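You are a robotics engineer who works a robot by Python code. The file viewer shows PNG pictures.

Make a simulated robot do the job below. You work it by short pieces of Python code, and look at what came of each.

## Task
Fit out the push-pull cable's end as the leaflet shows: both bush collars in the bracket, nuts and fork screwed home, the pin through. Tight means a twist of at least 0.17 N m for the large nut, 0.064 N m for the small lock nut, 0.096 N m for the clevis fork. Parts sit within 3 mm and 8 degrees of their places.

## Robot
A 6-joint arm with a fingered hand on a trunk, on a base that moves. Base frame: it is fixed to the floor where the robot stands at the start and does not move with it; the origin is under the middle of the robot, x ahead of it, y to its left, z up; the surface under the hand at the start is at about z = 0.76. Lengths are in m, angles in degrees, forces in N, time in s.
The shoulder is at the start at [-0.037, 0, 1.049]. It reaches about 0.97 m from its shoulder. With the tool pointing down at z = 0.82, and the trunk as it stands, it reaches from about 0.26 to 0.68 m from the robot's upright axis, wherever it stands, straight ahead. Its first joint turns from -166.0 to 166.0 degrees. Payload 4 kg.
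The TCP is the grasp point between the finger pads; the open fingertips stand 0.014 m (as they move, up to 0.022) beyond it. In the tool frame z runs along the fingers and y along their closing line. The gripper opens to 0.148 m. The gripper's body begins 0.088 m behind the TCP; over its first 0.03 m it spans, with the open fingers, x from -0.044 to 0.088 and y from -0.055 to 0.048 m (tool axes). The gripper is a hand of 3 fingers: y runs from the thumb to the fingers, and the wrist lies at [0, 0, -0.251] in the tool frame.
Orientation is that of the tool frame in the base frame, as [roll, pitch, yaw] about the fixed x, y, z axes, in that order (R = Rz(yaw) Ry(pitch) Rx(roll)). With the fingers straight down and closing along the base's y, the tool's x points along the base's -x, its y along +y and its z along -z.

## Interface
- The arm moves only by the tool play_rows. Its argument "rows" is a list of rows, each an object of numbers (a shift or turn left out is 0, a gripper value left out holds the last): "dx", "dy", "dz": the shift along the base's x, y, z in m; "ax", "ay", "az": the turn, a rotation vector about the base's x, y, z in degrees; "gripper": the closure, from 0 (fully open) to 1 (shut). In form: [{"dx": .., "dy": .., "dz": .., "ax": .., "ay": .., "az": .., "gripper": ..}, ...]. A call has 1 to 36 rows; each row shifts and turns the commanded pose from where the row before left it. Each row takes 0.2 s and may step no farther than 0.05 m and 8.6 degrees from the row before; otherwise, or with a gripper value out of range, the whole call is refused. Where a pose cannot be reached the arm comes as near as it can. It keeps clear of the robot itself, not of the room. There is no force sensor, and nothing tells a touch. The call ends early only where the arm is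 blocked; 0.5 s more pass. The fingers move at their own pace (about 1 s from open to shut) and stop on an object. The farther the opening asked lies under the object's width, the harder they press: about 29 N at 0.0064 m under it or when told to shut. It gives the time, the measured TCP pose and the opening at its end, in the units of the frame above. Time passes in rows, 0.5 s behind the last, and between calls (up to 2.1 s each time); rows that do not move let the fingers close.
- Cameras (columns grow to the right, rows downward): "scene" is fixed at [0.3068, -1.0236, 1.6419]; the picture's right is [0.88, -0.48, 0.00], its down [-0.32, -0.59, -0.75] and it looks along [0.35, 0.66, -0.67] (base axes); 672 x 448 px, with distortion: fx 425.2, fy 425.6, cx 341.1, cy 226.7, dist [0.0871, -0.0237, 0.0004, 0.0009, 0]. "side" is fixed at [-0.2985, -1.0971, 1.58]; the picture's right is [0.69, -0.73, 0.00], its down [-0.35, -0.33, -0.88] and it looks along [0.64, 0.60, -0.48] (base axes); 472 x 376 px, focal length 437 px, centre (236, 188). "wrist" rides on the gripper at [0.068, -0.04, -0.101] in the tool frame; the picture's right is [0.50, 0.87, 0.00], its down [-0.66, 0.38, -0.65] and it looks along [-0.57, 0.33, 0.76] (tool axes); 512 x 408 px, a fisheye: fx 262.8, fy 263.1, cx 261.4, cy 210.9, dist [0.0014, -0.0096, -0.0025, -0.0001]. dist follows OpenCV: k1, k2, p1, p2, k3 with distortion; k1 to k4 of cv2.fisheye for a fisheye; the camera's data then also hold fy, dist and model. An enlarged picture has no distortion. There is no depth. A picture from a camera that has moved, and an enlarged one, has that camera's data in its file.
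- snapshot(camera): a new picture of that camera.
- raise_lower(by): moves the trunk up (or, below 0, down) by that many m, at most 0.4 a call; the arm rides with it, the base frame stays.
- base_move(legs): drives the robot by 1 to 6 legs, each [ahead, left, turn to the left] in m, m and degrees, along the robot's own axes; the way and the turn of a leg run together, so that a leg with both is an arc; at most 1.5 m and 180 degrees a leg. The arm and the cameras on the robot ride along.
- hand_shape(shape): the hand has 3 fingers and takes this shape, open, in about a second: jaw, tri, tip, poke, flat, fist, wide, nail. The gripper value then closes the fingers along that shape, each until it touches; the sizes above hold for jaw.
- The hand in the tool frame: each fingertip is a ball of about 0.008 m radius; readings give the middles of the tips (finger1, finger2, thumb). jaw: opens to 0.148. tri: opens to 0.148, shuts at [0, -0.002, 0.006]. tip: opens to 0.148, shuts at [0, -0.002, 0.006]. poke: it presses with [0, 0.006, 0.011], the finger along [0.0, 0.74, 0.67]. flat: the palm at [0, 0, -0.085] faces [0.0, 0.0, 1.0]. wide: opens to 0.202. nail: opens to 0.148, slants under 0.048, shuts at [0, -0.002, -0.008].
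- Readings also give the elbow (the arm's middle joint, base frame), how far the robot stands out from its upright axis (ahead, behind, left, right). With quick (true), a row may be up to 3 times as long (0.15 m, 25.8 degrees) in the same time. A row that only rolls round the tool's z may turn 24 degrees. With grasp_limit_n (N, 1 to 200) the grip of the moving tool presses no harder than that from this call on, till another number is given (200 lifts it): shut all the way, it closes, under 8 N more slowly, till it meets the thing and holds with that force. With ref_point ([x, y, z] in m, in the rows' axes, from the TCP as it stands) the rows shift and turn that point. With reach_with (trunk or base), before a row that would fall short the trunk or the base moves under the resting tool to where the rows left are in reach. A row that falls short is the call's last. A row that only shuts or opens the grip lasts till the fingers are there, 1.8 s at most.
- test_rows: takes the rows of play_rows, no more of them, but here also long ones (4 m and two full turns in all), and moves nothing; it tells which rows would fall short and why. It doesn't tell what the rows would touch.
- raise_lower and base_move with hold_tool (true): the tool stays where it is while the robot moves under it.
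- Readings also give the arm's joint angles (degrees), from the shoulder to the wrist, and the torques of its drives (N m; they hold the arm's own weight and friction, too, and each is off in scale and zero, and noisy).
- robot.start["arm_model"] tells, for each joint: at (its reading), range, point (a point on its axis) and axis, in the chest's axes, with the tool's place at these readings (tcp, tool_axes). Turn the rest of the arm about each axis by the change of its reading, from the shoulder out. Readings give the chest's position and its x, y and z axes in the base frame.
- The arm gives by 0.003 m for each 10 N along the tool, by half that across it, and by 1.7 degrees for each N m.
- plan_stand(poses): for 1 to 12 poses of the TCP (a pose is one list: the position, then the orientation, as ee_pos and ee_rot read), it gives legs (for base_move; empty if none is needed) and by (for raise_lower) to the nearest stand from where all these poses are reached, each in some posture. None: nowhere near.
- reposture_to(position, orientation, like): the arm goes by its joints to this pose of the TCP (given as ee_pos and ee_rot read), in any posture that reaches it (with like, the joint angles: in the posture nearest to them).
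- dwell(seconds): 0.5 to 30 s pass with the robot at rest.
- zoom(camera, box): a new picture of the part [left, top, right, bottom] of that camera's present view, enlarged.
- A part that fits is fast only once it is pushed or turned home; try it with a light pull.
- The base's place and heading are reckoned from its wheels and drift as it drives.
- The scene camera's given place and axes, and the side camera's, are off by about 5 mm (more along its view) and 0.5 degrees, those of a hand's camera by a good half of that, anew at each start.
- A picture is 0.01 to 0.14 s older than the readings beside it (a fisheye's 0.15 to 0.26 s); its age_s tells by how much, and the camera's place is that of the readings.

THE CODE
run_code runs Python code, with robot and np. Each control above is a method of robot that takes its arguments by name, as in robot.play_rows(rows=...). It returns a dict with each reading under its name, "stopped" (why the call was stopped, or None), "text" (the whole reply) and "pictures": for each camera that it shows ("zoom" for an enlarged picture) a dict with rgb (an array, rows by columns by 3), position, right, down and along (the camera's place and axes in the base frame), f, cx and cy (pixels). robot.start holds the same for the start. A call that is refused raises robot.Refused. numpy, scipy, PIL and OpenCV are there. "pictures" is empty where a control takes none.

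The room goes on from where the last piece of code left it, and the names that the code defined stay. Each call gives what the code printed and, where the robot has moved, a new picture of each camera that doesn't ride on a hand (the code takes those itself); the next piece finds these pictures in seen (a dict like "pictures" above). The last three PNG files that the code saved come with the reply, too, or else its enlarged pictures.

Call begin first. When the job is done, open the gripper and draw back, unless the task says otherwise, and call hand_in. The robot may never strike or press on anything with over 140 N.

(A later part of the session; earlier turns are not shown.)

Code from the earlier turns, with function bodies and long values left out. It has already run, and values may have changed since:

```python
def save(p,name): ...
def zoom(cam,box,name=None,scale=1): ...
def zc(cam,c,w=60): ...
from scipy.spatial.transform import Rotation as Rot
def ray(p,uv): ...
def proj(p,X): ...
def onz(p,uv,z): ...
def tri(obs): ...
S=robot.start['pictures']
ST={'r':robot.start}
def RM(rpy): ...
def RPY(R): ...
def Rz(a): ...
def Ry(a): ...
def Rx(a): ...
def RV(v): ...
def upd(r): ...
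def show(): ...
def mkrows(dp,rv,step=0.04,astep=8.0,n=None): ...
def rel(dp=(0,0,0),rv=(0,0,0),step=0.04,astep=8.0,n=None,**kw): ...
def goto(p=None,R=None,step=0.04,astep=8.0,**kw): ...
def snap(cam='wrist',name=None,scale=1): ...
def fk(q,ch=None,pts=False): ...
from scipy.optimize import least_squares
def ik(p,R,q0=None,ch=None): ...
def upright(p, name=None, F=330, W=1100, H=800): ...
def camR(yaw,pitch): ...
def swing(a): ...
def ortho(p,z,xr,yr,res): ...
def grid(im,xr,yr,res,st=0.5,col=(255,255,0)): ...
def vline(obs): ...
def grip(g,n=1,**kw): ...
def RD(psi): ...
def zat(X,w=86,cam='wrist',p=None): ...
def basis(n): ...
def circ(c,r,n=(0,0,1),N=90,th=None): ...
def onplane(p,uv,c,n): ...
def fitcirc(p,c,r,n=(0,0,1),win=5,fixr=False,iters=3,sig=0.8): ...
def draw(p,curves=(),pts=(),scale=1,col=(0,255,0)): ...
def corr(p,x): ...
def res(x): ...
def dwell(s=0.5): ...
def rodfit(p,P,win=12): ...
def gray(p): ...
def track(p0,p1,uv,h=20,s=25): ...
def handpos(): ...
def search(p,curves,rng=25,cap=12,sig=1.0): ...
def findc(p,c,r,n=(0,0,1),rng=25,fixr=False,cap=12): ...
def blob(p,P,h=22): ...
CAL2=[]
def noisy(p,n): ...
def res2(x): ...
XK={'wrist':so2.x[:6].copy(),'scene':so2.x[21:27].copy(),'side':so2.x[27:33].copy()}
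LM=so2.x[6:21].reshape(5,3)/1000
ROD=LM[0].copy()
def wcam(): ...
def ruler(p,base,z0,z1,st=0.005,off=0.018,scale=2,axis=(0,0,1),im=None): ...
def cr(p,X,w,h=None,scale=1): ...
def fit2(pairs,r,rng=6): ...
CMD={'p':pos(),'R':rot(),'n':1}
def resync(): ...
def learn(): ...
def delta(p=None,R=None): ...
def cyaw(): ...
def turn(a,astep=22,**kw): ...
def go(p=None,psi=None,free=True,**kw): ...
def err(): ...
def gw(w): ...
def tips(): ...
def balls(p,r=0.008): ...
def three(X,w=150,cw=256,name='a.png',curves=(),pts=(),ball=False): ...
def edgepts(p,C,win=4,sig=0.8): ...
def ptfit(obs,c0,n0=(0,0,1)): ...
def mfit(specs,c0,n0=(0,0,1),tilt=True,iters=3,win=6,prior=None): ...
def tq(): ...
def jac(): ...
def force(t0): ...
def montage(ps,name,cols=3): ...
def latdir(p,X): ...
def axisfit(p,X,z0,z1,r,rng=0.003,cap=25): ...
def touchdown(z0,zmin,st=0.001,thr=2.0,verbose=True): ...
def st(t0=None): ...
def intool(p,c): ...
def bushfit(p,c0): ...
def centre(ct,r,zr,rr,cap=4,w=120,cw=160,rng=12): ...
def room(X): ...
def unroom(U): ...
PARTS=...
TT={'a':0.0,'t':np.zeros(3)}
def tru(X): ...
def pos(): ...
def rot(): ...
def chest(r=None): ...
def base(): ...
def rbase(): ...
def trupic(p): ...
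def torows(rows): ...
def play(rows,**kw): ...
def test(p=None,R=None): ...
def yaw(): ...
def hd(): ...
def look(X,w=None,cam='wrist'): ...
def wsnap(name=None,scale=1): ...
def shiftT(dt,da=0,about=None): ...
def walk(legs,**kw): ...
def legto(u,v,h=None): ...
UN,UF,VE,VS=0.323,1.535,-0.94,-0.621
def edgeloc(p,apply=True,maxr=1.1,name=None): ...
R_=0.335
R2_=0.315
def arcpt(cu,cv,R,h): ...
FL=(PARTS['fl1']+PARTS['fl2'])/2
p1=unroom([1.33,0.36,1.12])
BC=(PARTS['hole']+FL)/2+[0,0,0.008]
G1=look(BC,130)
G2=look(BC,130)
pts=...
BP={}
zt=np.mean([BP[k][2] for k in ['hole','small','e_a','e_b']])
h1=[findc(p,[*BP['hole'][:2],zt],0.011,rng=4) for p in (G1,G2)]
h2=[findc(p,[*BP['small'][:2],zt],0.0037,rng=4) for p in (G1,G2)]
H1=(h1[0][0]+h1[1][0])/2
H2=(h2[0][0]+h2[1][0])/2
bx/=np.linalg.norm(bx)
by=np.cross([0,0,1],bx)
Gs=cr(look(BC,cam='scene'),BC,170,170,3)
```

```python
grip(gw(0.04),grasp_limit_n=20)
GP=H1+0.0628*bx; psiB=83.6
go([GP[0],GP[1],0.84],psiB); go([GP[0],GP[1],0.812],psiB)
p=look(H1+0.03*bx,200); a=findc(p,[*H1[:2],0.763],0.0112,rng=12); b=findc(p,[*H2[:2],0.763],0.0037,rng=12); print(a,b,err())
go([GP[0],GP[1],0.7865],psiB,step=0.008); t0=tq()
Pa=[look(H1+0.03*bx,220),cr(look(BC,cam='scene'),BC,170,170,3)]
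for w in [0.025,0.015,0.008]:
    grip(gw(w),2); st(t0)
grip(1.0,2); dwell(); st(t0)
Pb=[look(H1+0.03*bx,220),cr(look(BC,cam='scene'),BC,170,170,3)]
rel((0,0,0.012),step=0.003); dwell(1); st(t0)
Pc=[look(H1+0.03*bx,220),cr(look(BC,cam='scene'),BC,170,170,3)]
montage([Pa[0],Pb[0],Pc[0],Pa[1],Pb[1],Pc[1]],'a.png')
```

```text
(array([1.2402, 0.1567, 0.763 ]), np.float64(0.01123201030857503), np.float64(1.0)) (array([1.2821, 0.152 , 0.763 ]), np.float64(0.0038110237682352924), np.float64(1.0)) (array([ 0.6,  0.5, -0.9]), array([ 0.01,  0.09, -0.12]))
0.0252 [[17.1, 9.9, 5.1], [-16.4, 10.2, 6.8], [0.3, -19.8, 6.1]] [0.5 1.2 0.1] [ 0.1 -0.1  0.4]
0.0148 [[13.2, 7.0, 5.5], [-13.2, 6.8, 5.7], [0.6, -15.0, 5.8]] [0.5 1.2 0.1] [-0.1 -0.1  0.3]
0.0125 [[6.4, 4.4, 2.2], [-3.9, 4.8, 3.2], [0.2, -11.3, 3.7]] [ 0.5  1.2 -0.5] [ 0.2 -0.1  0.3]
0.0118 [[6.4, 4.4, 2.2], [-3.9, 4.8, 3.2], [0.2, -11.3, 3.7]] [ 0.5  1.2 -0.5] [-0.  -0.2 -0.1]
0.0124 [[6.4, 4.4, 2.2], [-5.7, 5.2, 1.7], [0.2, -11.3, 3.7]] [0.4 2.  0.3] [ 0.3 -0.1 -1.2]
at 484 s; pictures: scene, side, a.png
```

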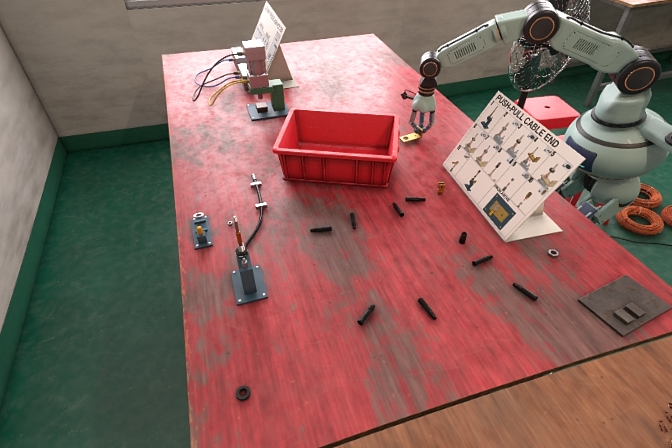

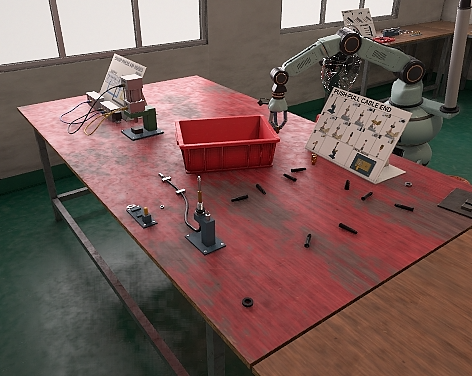

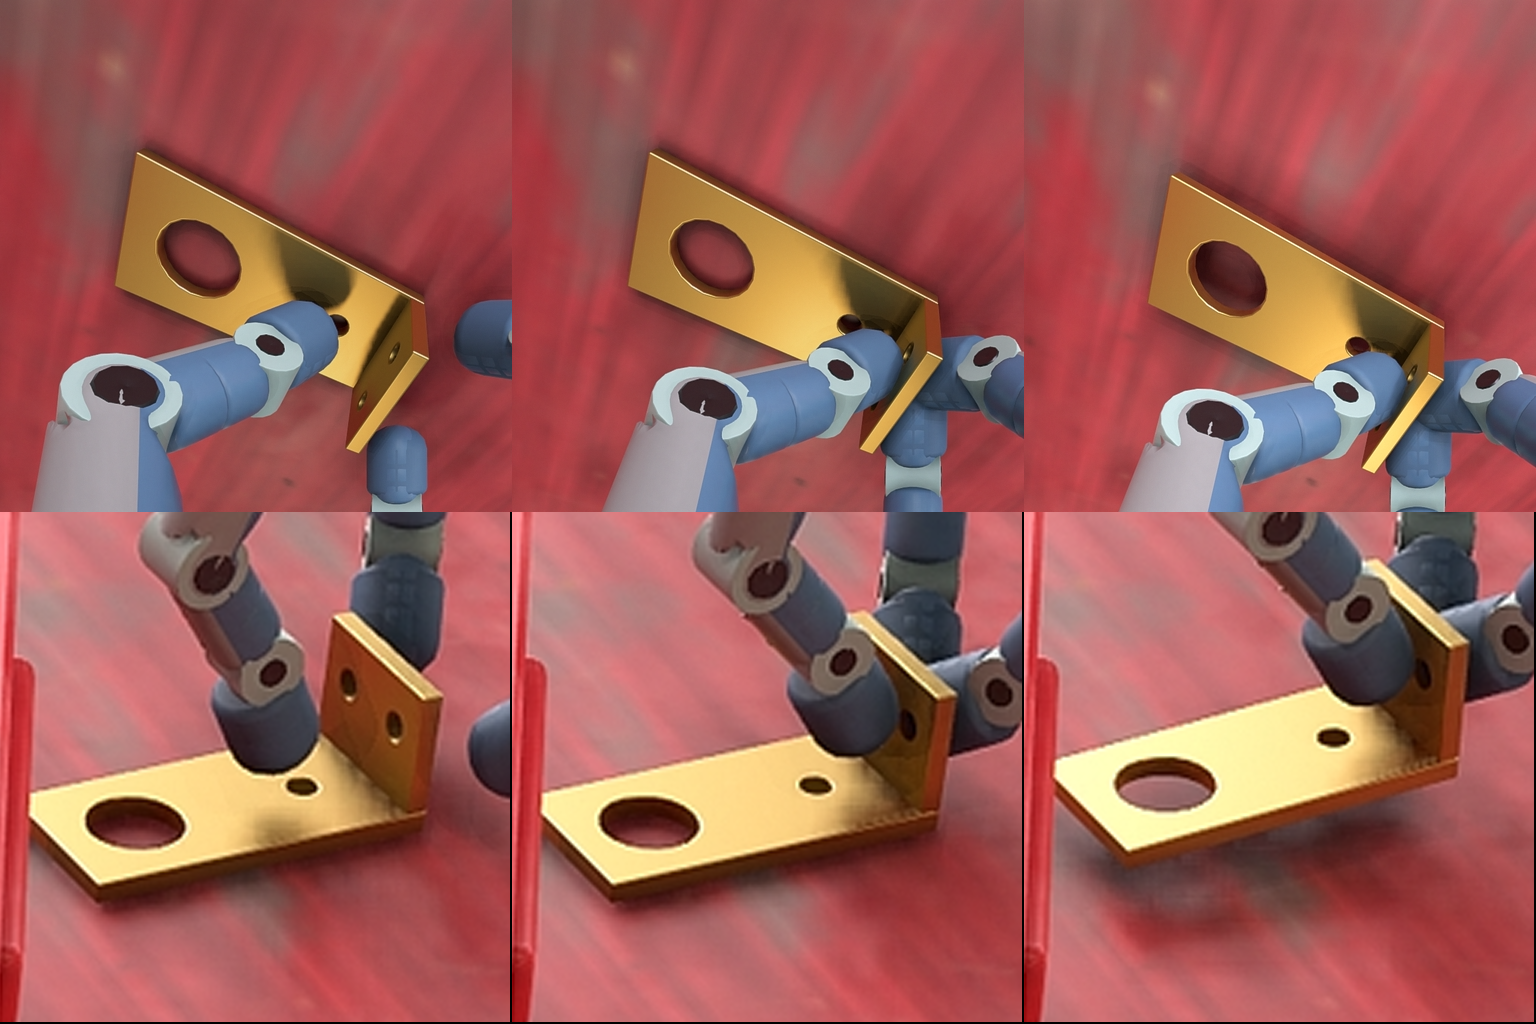

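```python
def seg(a,b,N=25): return np.array(a,float)+np.linspace(0.08,0.92,N)[:,None]*(np.array(b,float)-np.array(a,float))
def modelfit(pics,curves,c,R,wins=(10,6,3,2),wrot=0.05,wpos=0.05):
    """curves: list (per picture) of lists of polylines in the part's frame"""
    c=np.array(c,float); R=np.array(R,float)
    for win in wins:
        ob=[]
        for p,cv_ in zip(pics,curves):
            for C in cv_:
                E,ok,Nn=edgepts(p,c+C@R.T,win=win)
                H,W=p['rgb'].shape[:2]; ok&=(E[:,0]>2)&(E[:,0]<W-3)&(E[:,1]>2)&(E[:,1]<H-3)
                if ok.sum()>1: ob.append((p,C[ok],E[ok],Nn[ok]))
        def f(x):
            cc=c+x[:3]/1000; RR=RV(x[3:])@R
            return np.concatenate([np.sum((proj(p,cc+C@RR.T)-E)*Nn,1) for p,C,E,Nn in ob]+[x[:3]*wpos,x[3:]*wrot])
        s=least_squares(f,np.zeros(6),loss='cauchy',f_scale=max(0.6,win/5)); c=c+s.x[:3]/1000; R=RV(s.x[3:])@R
    return c,R,float(np.mean(abs(s.fun)<1))
mm=1e-3
BRM=[circ([0,0,0],0.0112,N=60),circ([0.0425,0,0],0.0037,N=20),seg([-20*mm,-20*mm,0],[-20*mm,20*mm,0]),seg([-20*mm,20*mm,0],[58*mm,20*mm,0],40),seg([-20*mm,-20*mm,0],[25*mm,-20*mm,0]),
     seg([58*mm,-20*mm,30*mm],[58*mm,20*mm,30*mm]),seg([62*mm,-20*mm,30*mm],[62*mm,20*mm,30*mm]),seg([58*mm,20*mm,0],[58*mm,20*mm,30*mm],15)]
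Rb=np.stack([bx,by,[0,0,1]],1)
c,R,q=modelfit([Pb[0]],[BRM],[*H1[:2],0.763],Rb); print(c,RPY(R),q)
BT=(intool(Pb[0],c),Pb[0]['ee'][1].T@R); print(BT[0])
def brfit(p,wins=(10,6,3,2)):
    global BT
    t,Rt=p['ee']; c,R,q=modelfit([p],[BRM],t+Rt@BT[0],Rt@BT[1],wins); BT=(intool(p,c),Rt.T@R)
    print('hole in tool',np.round(BT[0]*1000,1),'world',c,'rpy',np.round(RPY(R),1),round(q,2)); return c,R
c,R=brfit(Pc[0],(16,10,6,3,2))
for i in range(5):
    dwell(5); p=look(pos()+rot()@BT[0]*0.55,220); c,R=brfit(p)
st(t0)
montage([draw(p,[c+C@R.T for C in BRM]),cr(look(BC,cam='scene'),BC,170,170,3)],'a.png')
```

```text
[1.2404 0.1555 0.7623] [-0.6604 -0.508  -5.9407] 0.8607594936708861
[-0.0032 -0.0636  0.0238]
hole in tool [ -2.4 -61.5  26.1] world [1.2425 0.1569 0.7727] rpy [-0.5 -4.2 -6. ] 0.9
hole in tool [ -2.5 -61.5  26.2] world [1.2425 0.1568 0.7726] rpy [-0.6 -4.1 -6.1] 0.9
hole in tool [ -2.5 -61.5  26.2] world [1.2425 0.1569 0.7726] rpy [-0.6 -4.1 -6.1] 0.9
hole in tool [ -2.5 -61.5  26.2] world [1.2425 0.1569 0.7726] rpy [-0.6 -4.2 -6.1] 0.91
hole in tool [ -2.5 -61.5  26.2] world [1.2425 0.1569 0.7726] rpy [-0.6 -4.2 -6.1] 0.92
hole in tool [ -2.5 -61.5  26.2] world [1.2425 0.1568 0.7726] rpy [-0.6 -4.1 -6.1] 0.91
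0.0124 [[6.4, 4.4, 2.2], [-5.7, 5.2, 1.7], [0.2, -11.3, 3.7]] [0.4 2.  0.3] [ 0.2 -0.  -0.8]
at 509 s; pictures: scene, side, a.png
```

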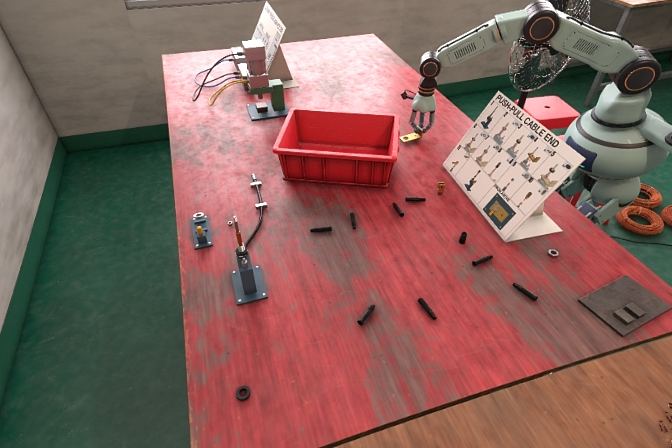

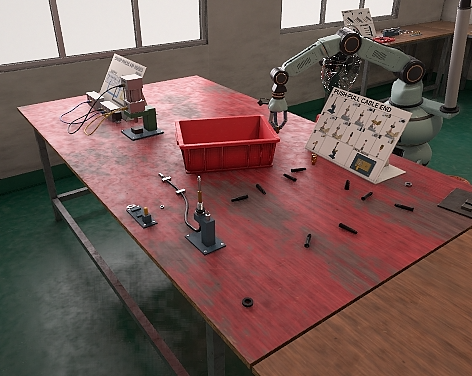

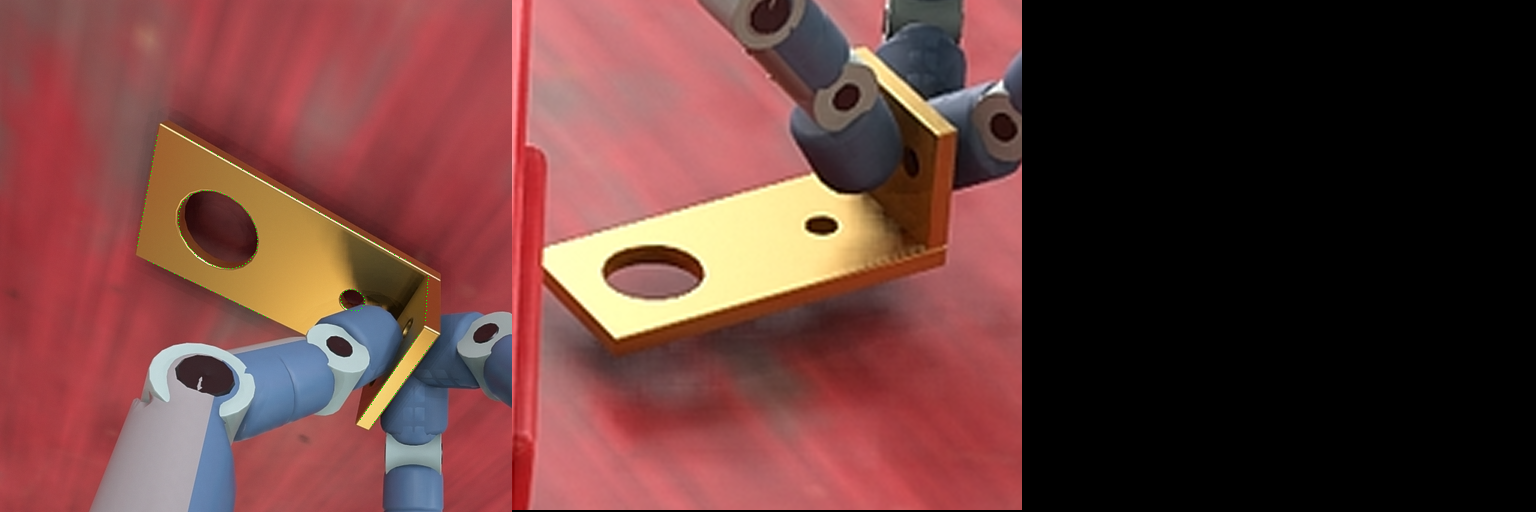

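```python
def travelpose(z=1.12):
    b=base(); return np.r_[b[:2]+Rz(b[2])[:2,:2]@[0.48,-0.05],z]
def step(u,v,h):
    r=upd(robot.base_move(legs=[[float(x) for x in legto(u,v,h)]])); dwell(0.5); resync()
    extra=[l for l in r['text'].split('\n') if not any(l.startswith(k) for k in ['time','ee_','grip','shape','finger','joint','elbow','trunk t','robot x','chest','stands'])]
    if r['stopped'] or extra: print(extra); raise RuntimeError('walk ended early')
    import io,contextlib
    with contextlib.redirect_stdout(io.StringIO()): x=edgeloc(wsnap(),apply=False)
    p=wcam()['position']
    if abs(x[0])>40 or abs(x[1])>40 or abs(x[2])>2: print(x); raise RuntimeError('odd fix')
    shiftT(unroom(np.r_[x[:2]/1000,0]),x[2],p); print('at',np.round(rbase(),3),'fix',np.round(x,1),'w',ST['r']['grip_width'])
def back():
    step(1.85,-0.45,180); step(*arcpt(UF,VE,R2_,180))
    for h in [150,120,90]: step(*arcpt(UF,VE,R2_,h))
    step(0.9,VE-R_,90); step(0.45,VE-R_,90); step(*arcpt(UN,VE,R_,90))
    for h in [45,0]: step(*arcpt(UN,VE,R_,h))
    step(-0.005,-0.5,0)
def forth():
    step(-0.01,-0.5,0); step(*arcpt(UN,VE,R_,0))
    for h in [45,90]: step(*arcpt(UN,VE,R_,h))
    step(0.9,VE-R_,90); step(1.35,VE-R_,90); step(*arcpt(UF,VE,R2_,90))
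    for h in [120,150,180]: step(*arcpt(UF,VE,R2_,h))
    step(1.85,-0.45,180)
go([GP[0],GP[1],0.93],step=0.02); go(unroom([1.33,0.36,1.12]),step=0.02); turn(140-cyaw(),8); go(travelpose(),140,step=0.02)
c,R=brfit(look(pos()+rot()@BT[0]*0.55,220))
back()
c,R=brfit(look(pos()+rot()@BT[0]*0.55,220))
wsnap('a.png',1.5)
```

```text
hole in tool [ -1.3 -62.1  25.5] world [ 1.3091 -0.1323  1.0941] rpy [-4.2 -7.1 52.7] 0.63
at [  1.856  -0.45  181.177] fix [3.6 5.5 0.4] w 0.0124
at [  1.845  -0.939 179.378] fix [-1.7 12.8 -0.1] w 0.0124
at [  1.808  -1.093 150.155] fix [ 2.2 -0.2  0.2] w 0.0124
at [  1.692  -1.217 119.201] fix [ 5.9  1.9 -1.1] w 0.0124
at [ 1.529 -1.257 89.801] fix [0.3 1.9 0.2] w 0.0124
at [ 0.882 -1.269 89.458] fix [ 0.  -2.  -0.1] w 0.0124
at [ 0.453 -1.274 89.548] fix [13.3 -1.4  0.1] w 0.0124
at [ 0.328 -1.276 89.966] fix [4.8 0.1 0.1] w 0.0124
at [ 0.081 -1.179 44.931] fix [ 2.1 -5.1 -0.5] w 0.0124
at [-0.007 -0.936 -0.65 ] fix [ 3.2 -2.8 -0.1] w 0.0123
at [-0.003 -0.509 -0.055] fix [ -3.  -10.8  -0.4] w 0.0123
hole in tool [ -4.6 -62.   28.3] world [ 0.402  -0.5871  1.0919] rpy [  -0.9   -4.4 -127.9] 0.92
at 566 s; pictures: scene, side, a.png
```

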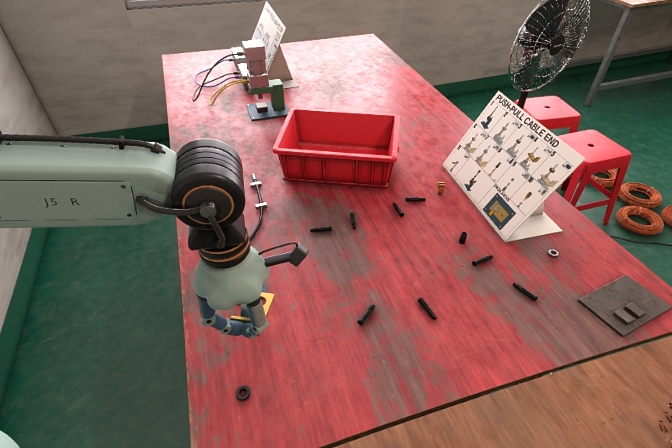

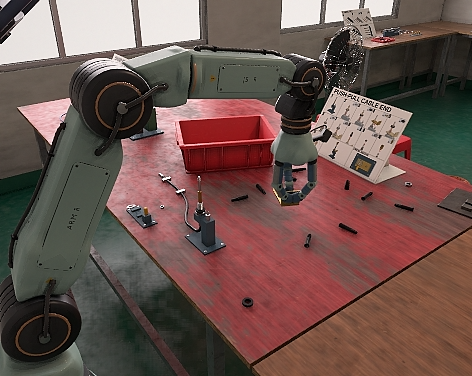

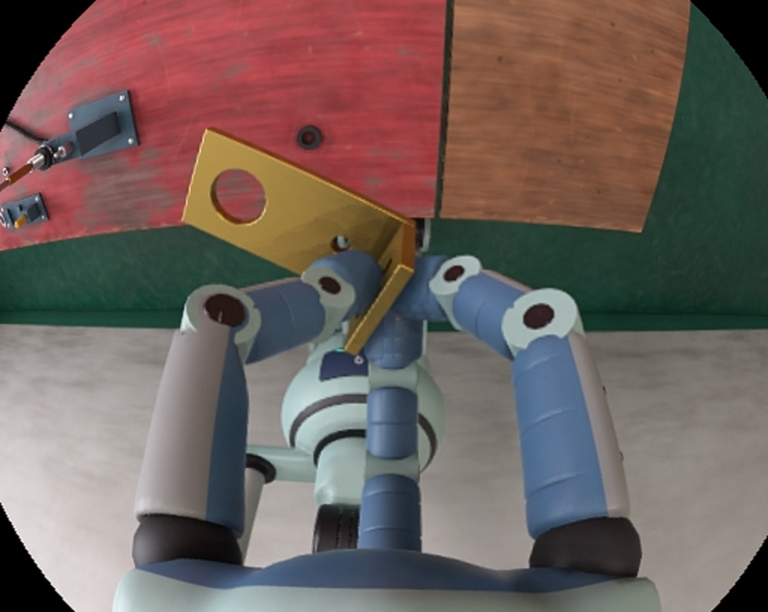

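```python
step(0.02,-0.08,0)
def standloc(poses,rng=60,verbose=True):
    D=[]; 
    for p_,psi in poses:
        go(p_,psi)
        pa=look(ROD,86); pb=look(LM[1:].mean(0),140)
        c,r,sc=findc(pa,ROD,0.003,rng=rng)
        if sc<0.75 or abs(r-0.003)>0.00015: print('rod not sure',sc,r); continue
        d=ROD-c; bl=[]
        for P_ in LM[1:]:
            u=blob(pb,P_-d)
            if u is not None: bl.append((P_,onz(pb,u,P_[2])))
        if verbose: print(np.round(d*1000,1),sc,round(r*1000,2),[np.round((a-b)[:2]*1000,1) for a,b in bl])
        da=0
        if len(bl)>=2:
            A=np.array([a[:2] for a,b in bl]); B=np.array([b[:2] for a,b in bl]); A-=A.mean(0); B-=B.mean(0)
            da=np.degrees(np.sum(B[:,0]*A[:,1]-B[:,1]*A[:,0])/np.sum(A*B))
        D.append(1); k=1/len(D)
        shiftT(d[:2]*k,da*k*0.7,c)
    print('base',rbase())
standloc([(ROD+[0,-0.02,0.07],-40),(ROD+[0.01,-0.03,0.075],10),(ROD+[-0.01,-0.03,0.07],60),(ROD+[0,-0.02,0.08],110),(ROD+[0,-0.03,0.07],-10)])
```

```text
at [ 0.016 -0.082  0.387] fix [-5.4 -7.4  0.3] w 0.0123
rod not sure 0.32 0.00957951190210457
rod not sure 0.75 0.002727812011646081
[2.  4.4 0. ] 0.97 2.98 [array([2.4, 4.1]), array([2.2, 4.1]), array([2.4, 3.9])]
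[-0.1 -1.   0. ] 1.0 2.96 [array([ 0.3, -1.1]), array([-0.3, -1.2]), array([-0.3, -1.6])]
rod not sure 0.58 0.0030890088471012085
base [ 0.0172 -0.0782  0.4482]
at 581 s; pictures: scene, side, 951_zoom.png, 955_zoom.png, 956_zoom.png
```

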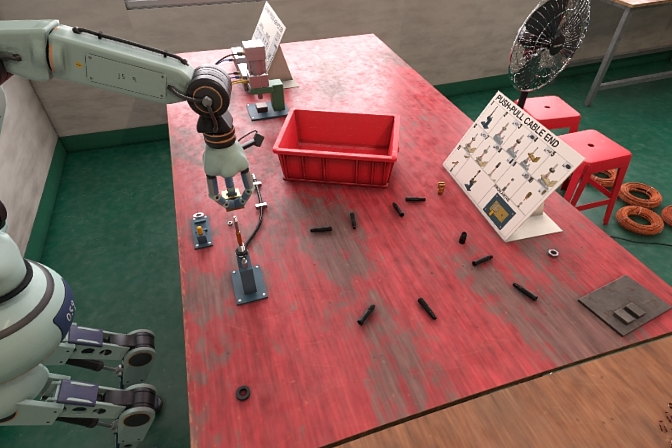

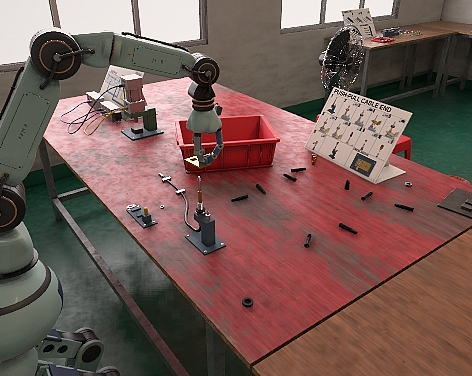

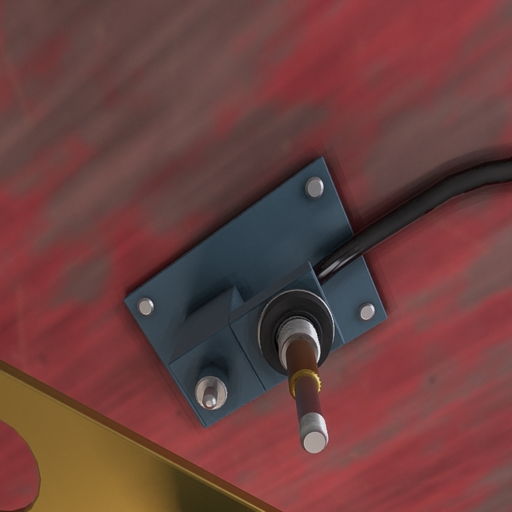

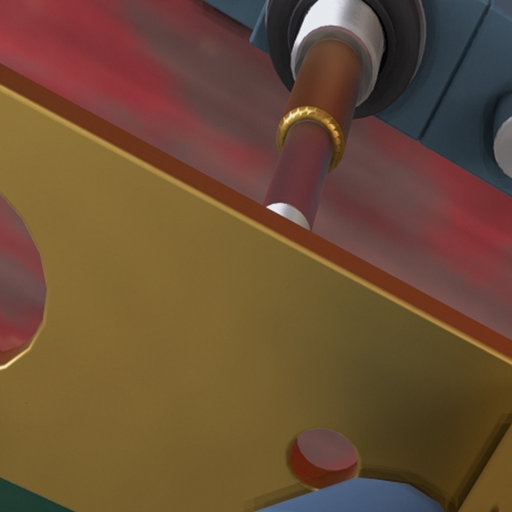

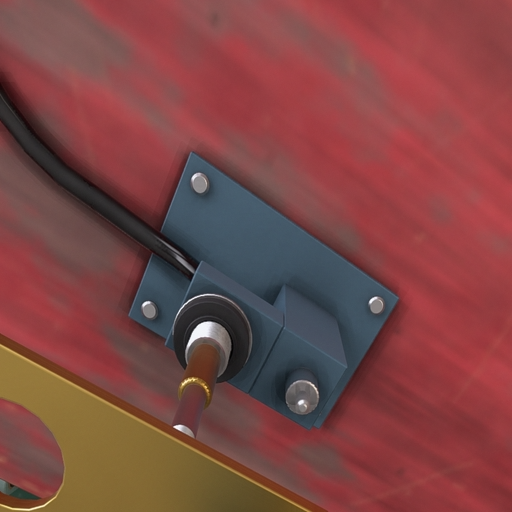

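```python
RBD=Rz(259.7); DOW=ROD+0.0425*RBD[:,0]; DOW[2]=0.887
def brgo(z,d=(0,0),Rd=None,**kw):
    Rt=(RBD if Rd is None else Rd)@BT[1].T; goto(np.array([ROD[0]+d[0],ROD[1]+d[1],z])-Rt@BT[0],Rt,**kw); dwell()
brgo(1.01); learn(); brgo(0.998,step=0.01); learn()
def brpics(w=220):
    X0=pos()+rot()@BT[0]*0.6
    return [look(X0,w),cr(look(X0,cam='scene'),X0,256,256,2),cr(look(X0,cam='side'),X0,256,256,2)]
P=brpics(); c,R=brfit(P[0])
montage([draw(p,[c+C@R.T for C in BRM],[DOW,ROD]) for p in P],'a.png')
```

```text
hole in tool [ -3.2 -62.   30.1] world [ 0.4621 -0.2328  0.9976] rpy [   0.5   -0.3 -100.4] 0.84
at 584 s; pictures: scene, side, a.png
```

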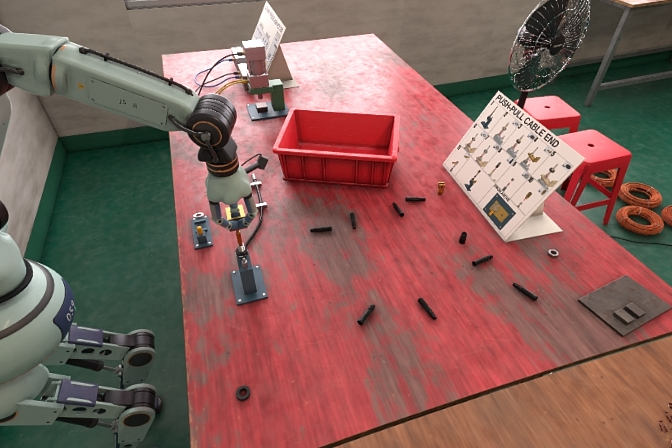

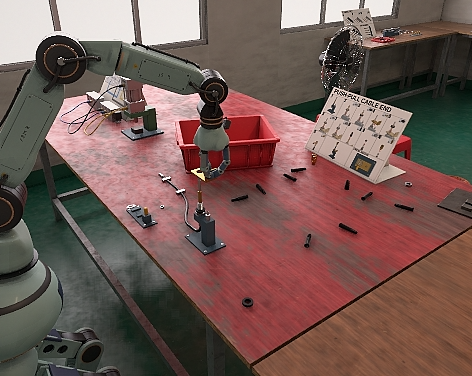

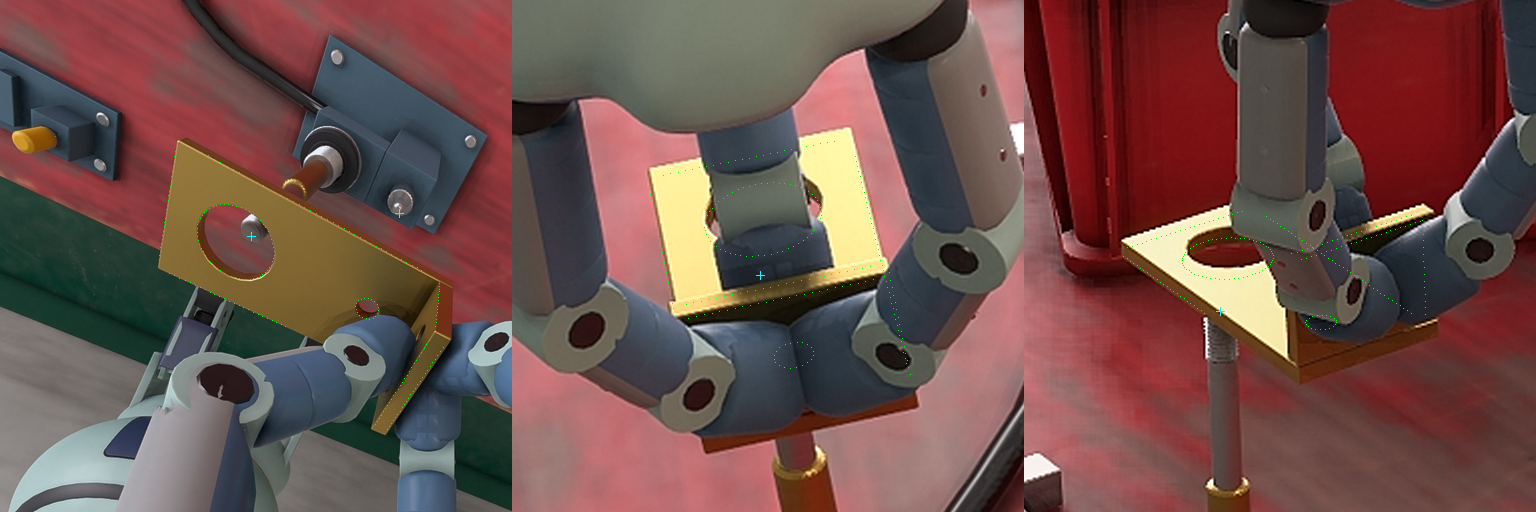

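```python
def movepic(p,x,about):
    q=dict(p); R=Rz(x[3]); q['position']=about+R@(np.array(p['position'])-about)+np.array(x[:3])/1000
    for k in ['right','down','along']: q[k]=R@np.array(p[k])
    return q
def standloc(poses,rng=45,step=0.03):
    ob=[]; k=0
    for p_,psi in poses:
        go(p_,psi,step=step)
        pa=look(ROD,86); pb=look(LM[1:].mean(0),140)
        c,r,sc=findc(pa,ROD,0.003,rng=rng); d=np.zeros(3)
        good=sc>0.75 and abs(r-0.003)<0.00016
        if good: ob.append((k,pa,ROD,proj(pa,c),0.4)); d=ROD-c
        nb=0
        for P_ in LM[1:]:
            u=blob(pb,P_-d)
            if u is not None: ob.append((k,pb,P_,u,0.8)); nb+=1
        print(psi,'rod',good,np.round(d*1000,1),round(r*1000,2),'bolts',nb); k+=1
    def f(x):
        N=x[4:].reshape(-1,6); out=[]
        for j,p,X_,uv,s in ob: out+=list((proj(movepic(noisy(p,N[j]),x[:4],ROD),X_)-uv)/s)
        return np.r_[out,x[:3]/10,x[3]/0.5,(N[:,:3]/0.7).ravel(),(N[:,3:]/0.1).ravel()]
    s=least_squares(f,np.zeros(4+6*k),loss='soft_l1'); sd=np.sqrt(np.diag(np.linalg.inv(s.jac.T@s.jac)))[:4]
    print('fix',np.round(s.x[:4],2),'sd',np.round(sd,2),'res',np.round(np.std(s.fun[:2*len(ob)]),2))
    shiftT(s.x[:3]/1000,s.x[3],ROD); print('base',rbase(),TT)
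def locposes(psis,h=0.075,back=0.02):
    return [(ROD+[-back*np.cos(np.radians(a+30)),-back*np.sin(np.radians(a+30)),h],a) for a in psis]
brgo(1.04)
standloc(locposes([-20,-80,40,110,170,100,30],h=0.075,back=0.04))
```

```text
-20 rod False [0. 0. 0.] 3.29 bolts 2
-80 rod False [0. 0. 0.] 3.25 bolts 1
40 rod True [-0.2  0.3  0. ] 2.96 bolts 4
110 rod False [0. 0. 0.] 3.3 bolts 4
170 rod False [0. 0. 0.] 3.24 bolts 2
100 rod True [0.3 0.1 0. ] 2.96 bolts 4
30 rod True [ 0.3 -1.1  0. ] 2.96 bolts 4
fix [-0.21 -0.39  0.98  0.01] sd [0.35 0.4  0.67 0.1 ] res 0.62
base [ 0.0171 -0.0787  0.4553] {'a': np.float64(-1.2447153571847482), 't': array([0.0246, 0.0189, 0.001 ])}
at 602 s; pictures: scene, side, 996_zoom.png, 1000_zoom.png, 1001_zoom.png
```

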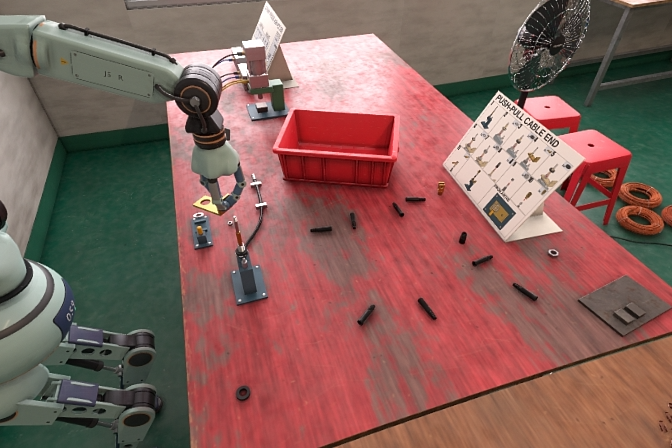

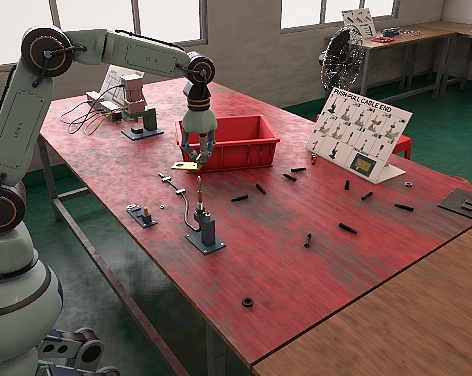

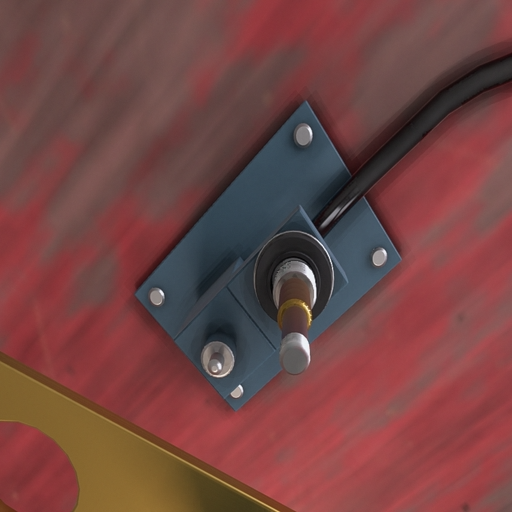

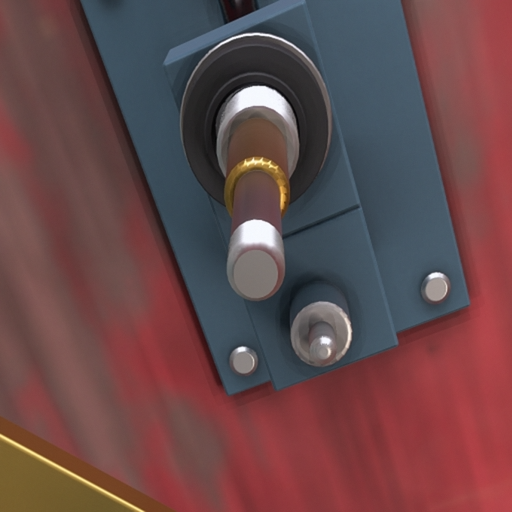

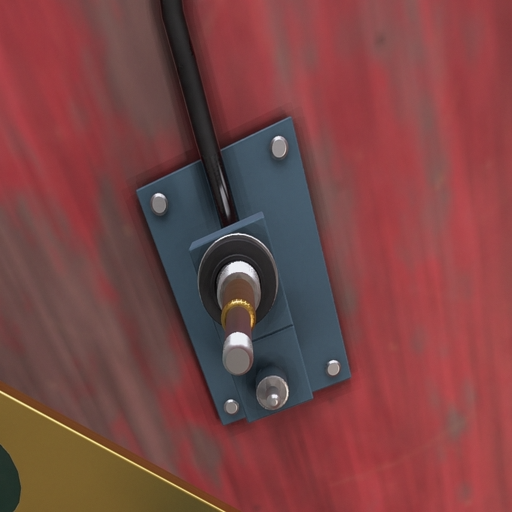

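```python
turn(-12-cyaw(),10); brgo(1.02); brgo(0.998,step=0.01)
BRS=[[seg([-20*mm,-20*mm,0],[-20*mm,20*mm,0]),seg([-20*mm,20*mm,0],[15*mm,20*mm,0]),seg([-20*mm,-20*mm,0],[15*mm,-20*mm,0]),seg([58*mm,-20*mm,30*mm],[58*mm,20*mm,30*mm]),seg([62*mm,-20*mm,30*mm],[62*mm,20*mm,30*mm]),seg([62*mm,-20*mm,-4*mm],[62*mm,20*mm,-4*mm])],
     [seg([-20*mm,-20*mm,0],[-20*mm,15*mm,0]),seg([-20*mm,-20*mm,0],[58*mm,-20*mm,0],40),seg([-20*mm,-20*mm,-4*mm],[58*mm,-20*mm,-4*mm],40),circ([0,0,0],0.0112,N=40),seg([62*mm,-20*mm,-4*mm],[62*mm,20*mm,-4*mm]),seg([58*mm,5*mm,30*mm],[58*mm,20*mm,30*mm],10)]]
def brtrue(name='a.png',w=220):
    P=brpics(w); cw,Rw=brfit(P[0])
    c,R,q=modelfit(P[1:],BRS,cw,Rw,wins=(12,8,4,3),wrot=2)
    s=c+0.0425*R[:,0]
    print('TRUE hole off',np.round((c-ROD)[:2]*1000,1),'z',round(c[2],4),'small off',np.round((s-DOW)[:2]*1000,1),'rpy',np.round(RPY(R),1),round(q,2),'cmd',CMD['p'])
    montage([draw(P[0],[cw+C@Rw.T for C in BRM],[DOW,ROD])]+[draw(p,[c+C@R.T for C in B],[DOW]) for p,B in zip(P[1:],BRS)],name)
    return c,R
c,R=brtrue('b.png')
if np.linalg.norm((c-ROD)[:2])<0.004:
    rel((ROD[0]-c[0],ROD[1]-c[1],0)); rel((0,0,-0.04),step=0.008); dwell(); T0=tq(); rel((0,0,-0.04),step=0.008); dwell(); print(force(T0)); T0=tq()
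    c,R=brtrue('a.png')
```

```text
hole in tool [ -3.6 -62.7  29.1] world [ 0.4582 -0.2325  1.0002] rpy [  -0.2   -0.3 -100.2] 0.82
TRUE hole off [ 0.2 -0.8] z 1.002 small off [ 0.2 -0.9] rpy [   0.3    0.6 -100.2] 0.72 cmd [ 0.4487 -0.2958  1.0231]
[ 0.0445 -0.0436  0.2669]
hole in tool [ -1.4 -65.1  27.1] world [ 0.4609 -0.2286  0.9215] rpy [   0.    -0.4 -100.2] 0.78
TRUE hole off [0.2 0.1] z 0.9221 small off [0.3 0.1] rpy [   0.1    0.6 -100.1] 0.68 cmd [ 0.4485 -0.295   0.9431]
at 611 s; pictures: scene, side, b.png, a.png
```

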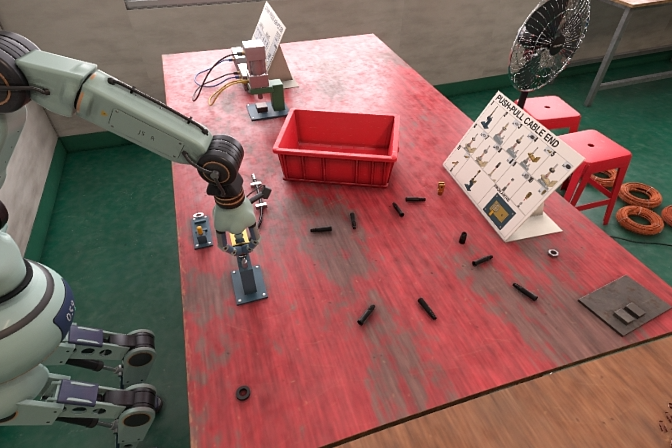

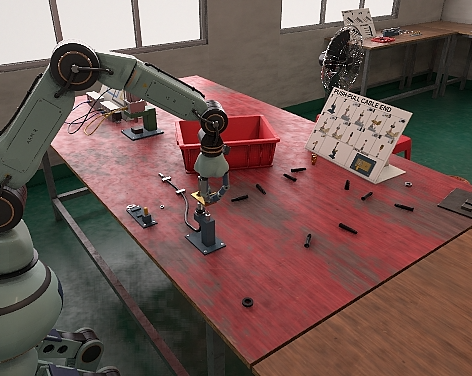

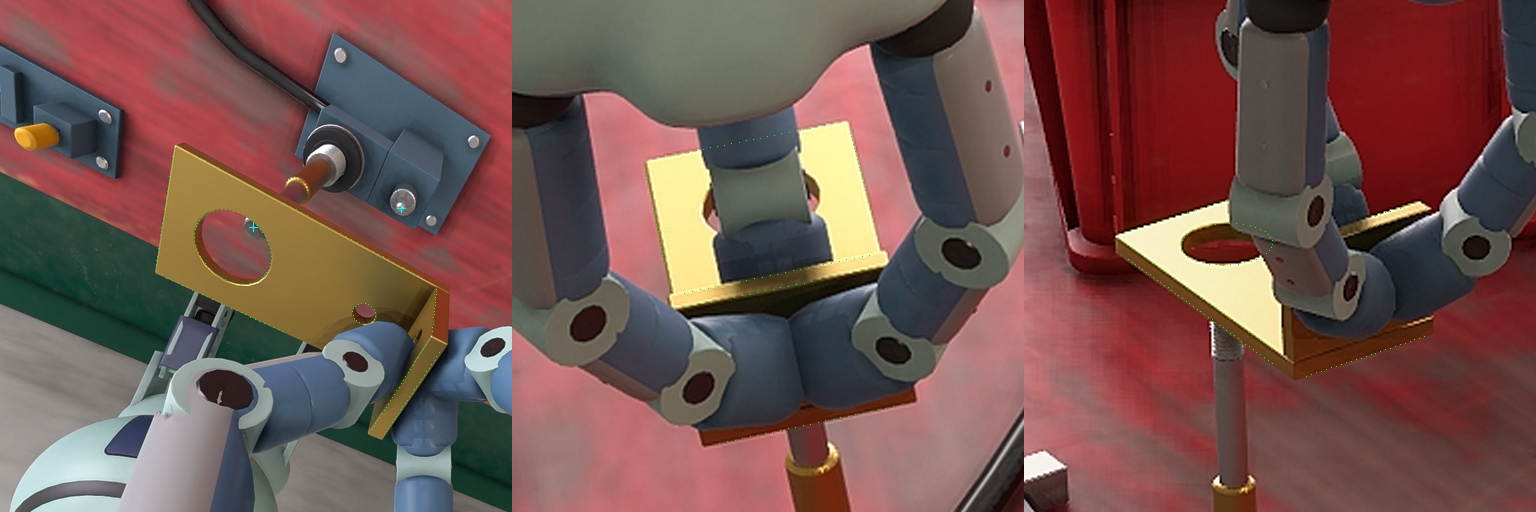

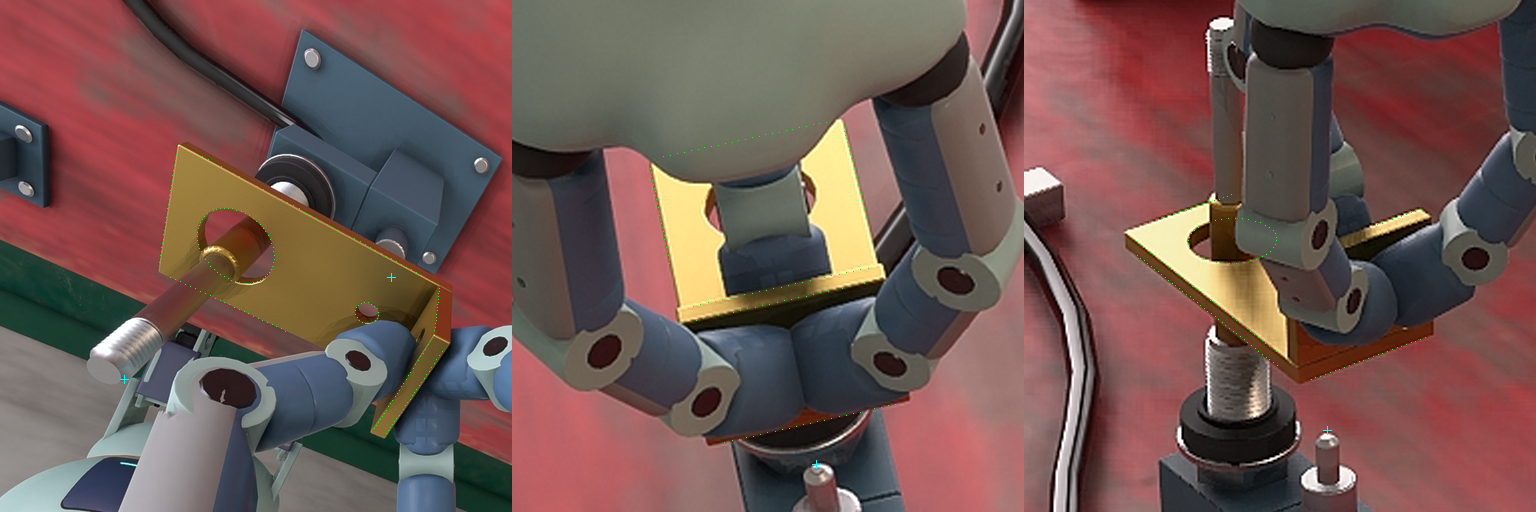

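```python
for i in range(2):
    p=look(pos()+rot()@BT[0]*0.6,220); print((p['position']-wcam()['position'])*1000,np.degrees(np.cross(p['along'],wcam()['along'])),p['f'],p['cx'],p['cy'],err()); brfit(p); dwell()
pa=look(ROD,100); c_,r_,sc=findc(pa,ROD,0.003,rng=70); print(c_-ROD,r_,sc)
pw=wsnap(); 
montage([draw(pa,[circ(ROD,0.003)]),draw(pw,[circ(ROD,0.003)],list(LM[1:]),scale=1.25)],'a.png',2)
```

```text
[1.6251 1.1066 2.0199] [-0.1433  0.1229  0.0874] 436.2 431.6 399.2 (array([-0.2,  0.7,  0.5]), array([-0.19,  0.33,  0.19]))
hole in tool [ -1.5 -65.1  27.2] world [ 0.4608 -0.2285  0.9213] rpy [  -0.    -0.1 -100.3] 0.77
[1.7992 1.0697 1.8978] [-0.1441  0.0369  0.104 ] 436.2 431.6 399.2 (array([-0.2,  0.7,  0.5]), array([-0.21,  0.23,  0.19]))
hole in tool [ -1.6 -65.1  27.3] world [ 0.4608 -0.2285  0.9213] rpy [  -0.    -0.1 -100.3] 0.77
[0.001  0.0034 0.    ] 0.003009867041872359 0.74
at 612 s; pictures: scene, side, a.png
```

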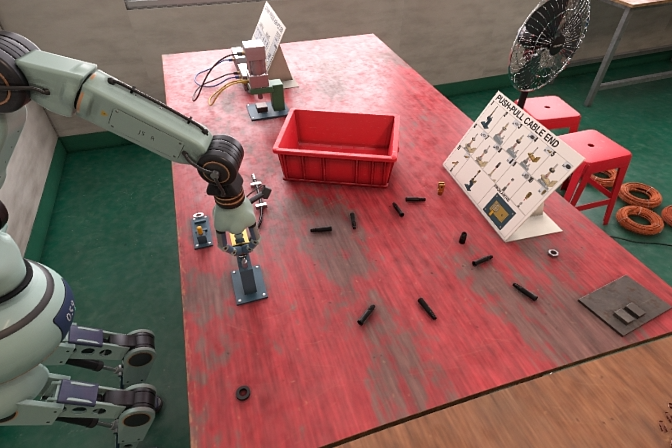

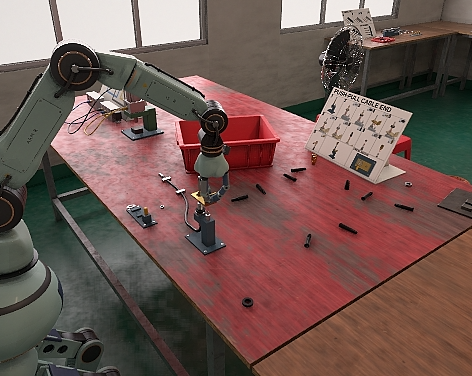

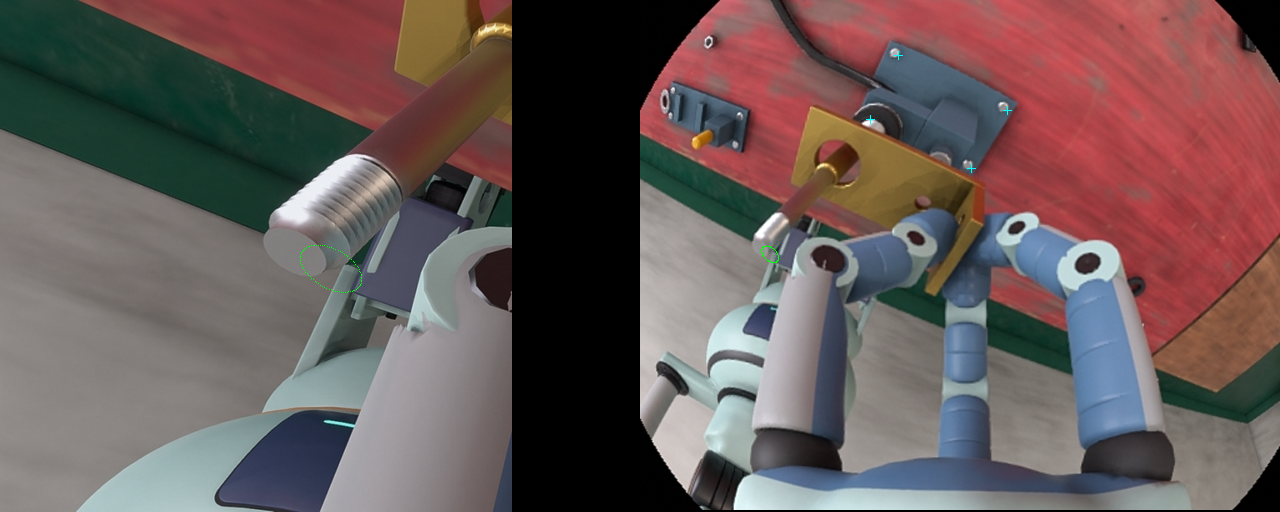

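```python
raw=[c[0] for c in CAL2]
dP=np.array([p['ee'][1].T@(p['position']-p['ee'][0]) for p in raw]); print(dP.mean(0),dP.std(0))
dR=Rot.from_matrix([p['ee'][1].T@np.stack([p['right'],p['down'],p['along']],1) for p in raw]); CT=dR.mean().as_matrix(); print(CT,np.std((dR*dR.mean().inv()).as_rotvec(degrees=True),0))
CP=(dP.mean(0)+np.array([0.068,-0.0394,-0.101]))/2; print(CP)
def fuse(z):
    z=trupic(z); Rp=np.stack([z['right'],z['down'],z['along']],1)@CT.T
    R=Rot.from_matrix([Rp,rot()]).mean().as_matrix(); t=(pos()+(z['position']-R@CP))/2
    C=R@CT; z.update(position=t+R@CP,right=C[:,0],down=C[:,1],along=C[:,2]); z=corr(z,XK['wrist']); z['ee']=(t,R); z['cam']='wrist'; return z
def look(X,w=None,cam='wrist'):
    if cam=='wrist': p=wcam(); W,H=512,408
    else: p=corr(S[cam],XK[cam]); H,W=S[cam]['rgb'].shape[:2]
    w=w or {'wrist':86,'scene':112,'side':79}[cam]
    c=proj(p,X); h=w*H/W if cam!='wrist' else min(w,H)
    c=np.clip(c,[w/2,h/2],[W-w/2,H-h/2])
    z=zoom(cam,[float(c[0]-w/2),float(c[1]-h/2),float(c[0]+w/2),float(c[1]+h/2)])
    if cam=='wrist': return fuse(z)
    z=corr(z,XK[cam]); z['ee']=(pos(),rot()); z['cam']=cam
    return z
def wsnap(name=None,scale=1): return fuse(snap('wrist',name,scale))
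BT=(np.array([-0.0033,-0.0626,0.028]),BT[1])
rel((0,0,-0.029),step=0.005); dwell(); print(force(T0)); T0=tq()
c,R=brtrue('a.png')
Xd=DOW+[0,0,0.0]
montage([look(Xd,100),cr(look(Xd,cam='scene'),Xd,128,128,4),cr(look(Xd,cam='side'),Xd,128,128,4)],'b.png')
```

```text
[ 0.0692 -0.0395 -0.1028] [0.0007 0.001  0.0008]
[[ 0.5003 -0.6553 -0.5659]
 [ 0.8658  0.3786  0.3271]
 [-0.     -0.6536  0.7568]] [0.0981 0.1141 0.0633]
[ 0.0686 -0.0395 -0.1019]
[0.1605 0.0045 0.1278]
hole in tool [ -2.6 -62.6  28.2] world [ 0.4601 -0.2312  0.8915] rpy [  -0.2   -0.3 -100.2] 0.78
TRUE hole off [0.5 0.2] z 0.8921 small off [0.8 0.2] rpy [  0.    0.5 -99.9] 0.67 cmd [ 0.4485 -0.295   0.9141]
at 614 s; pictures: scene, side, a.png, b.png
```

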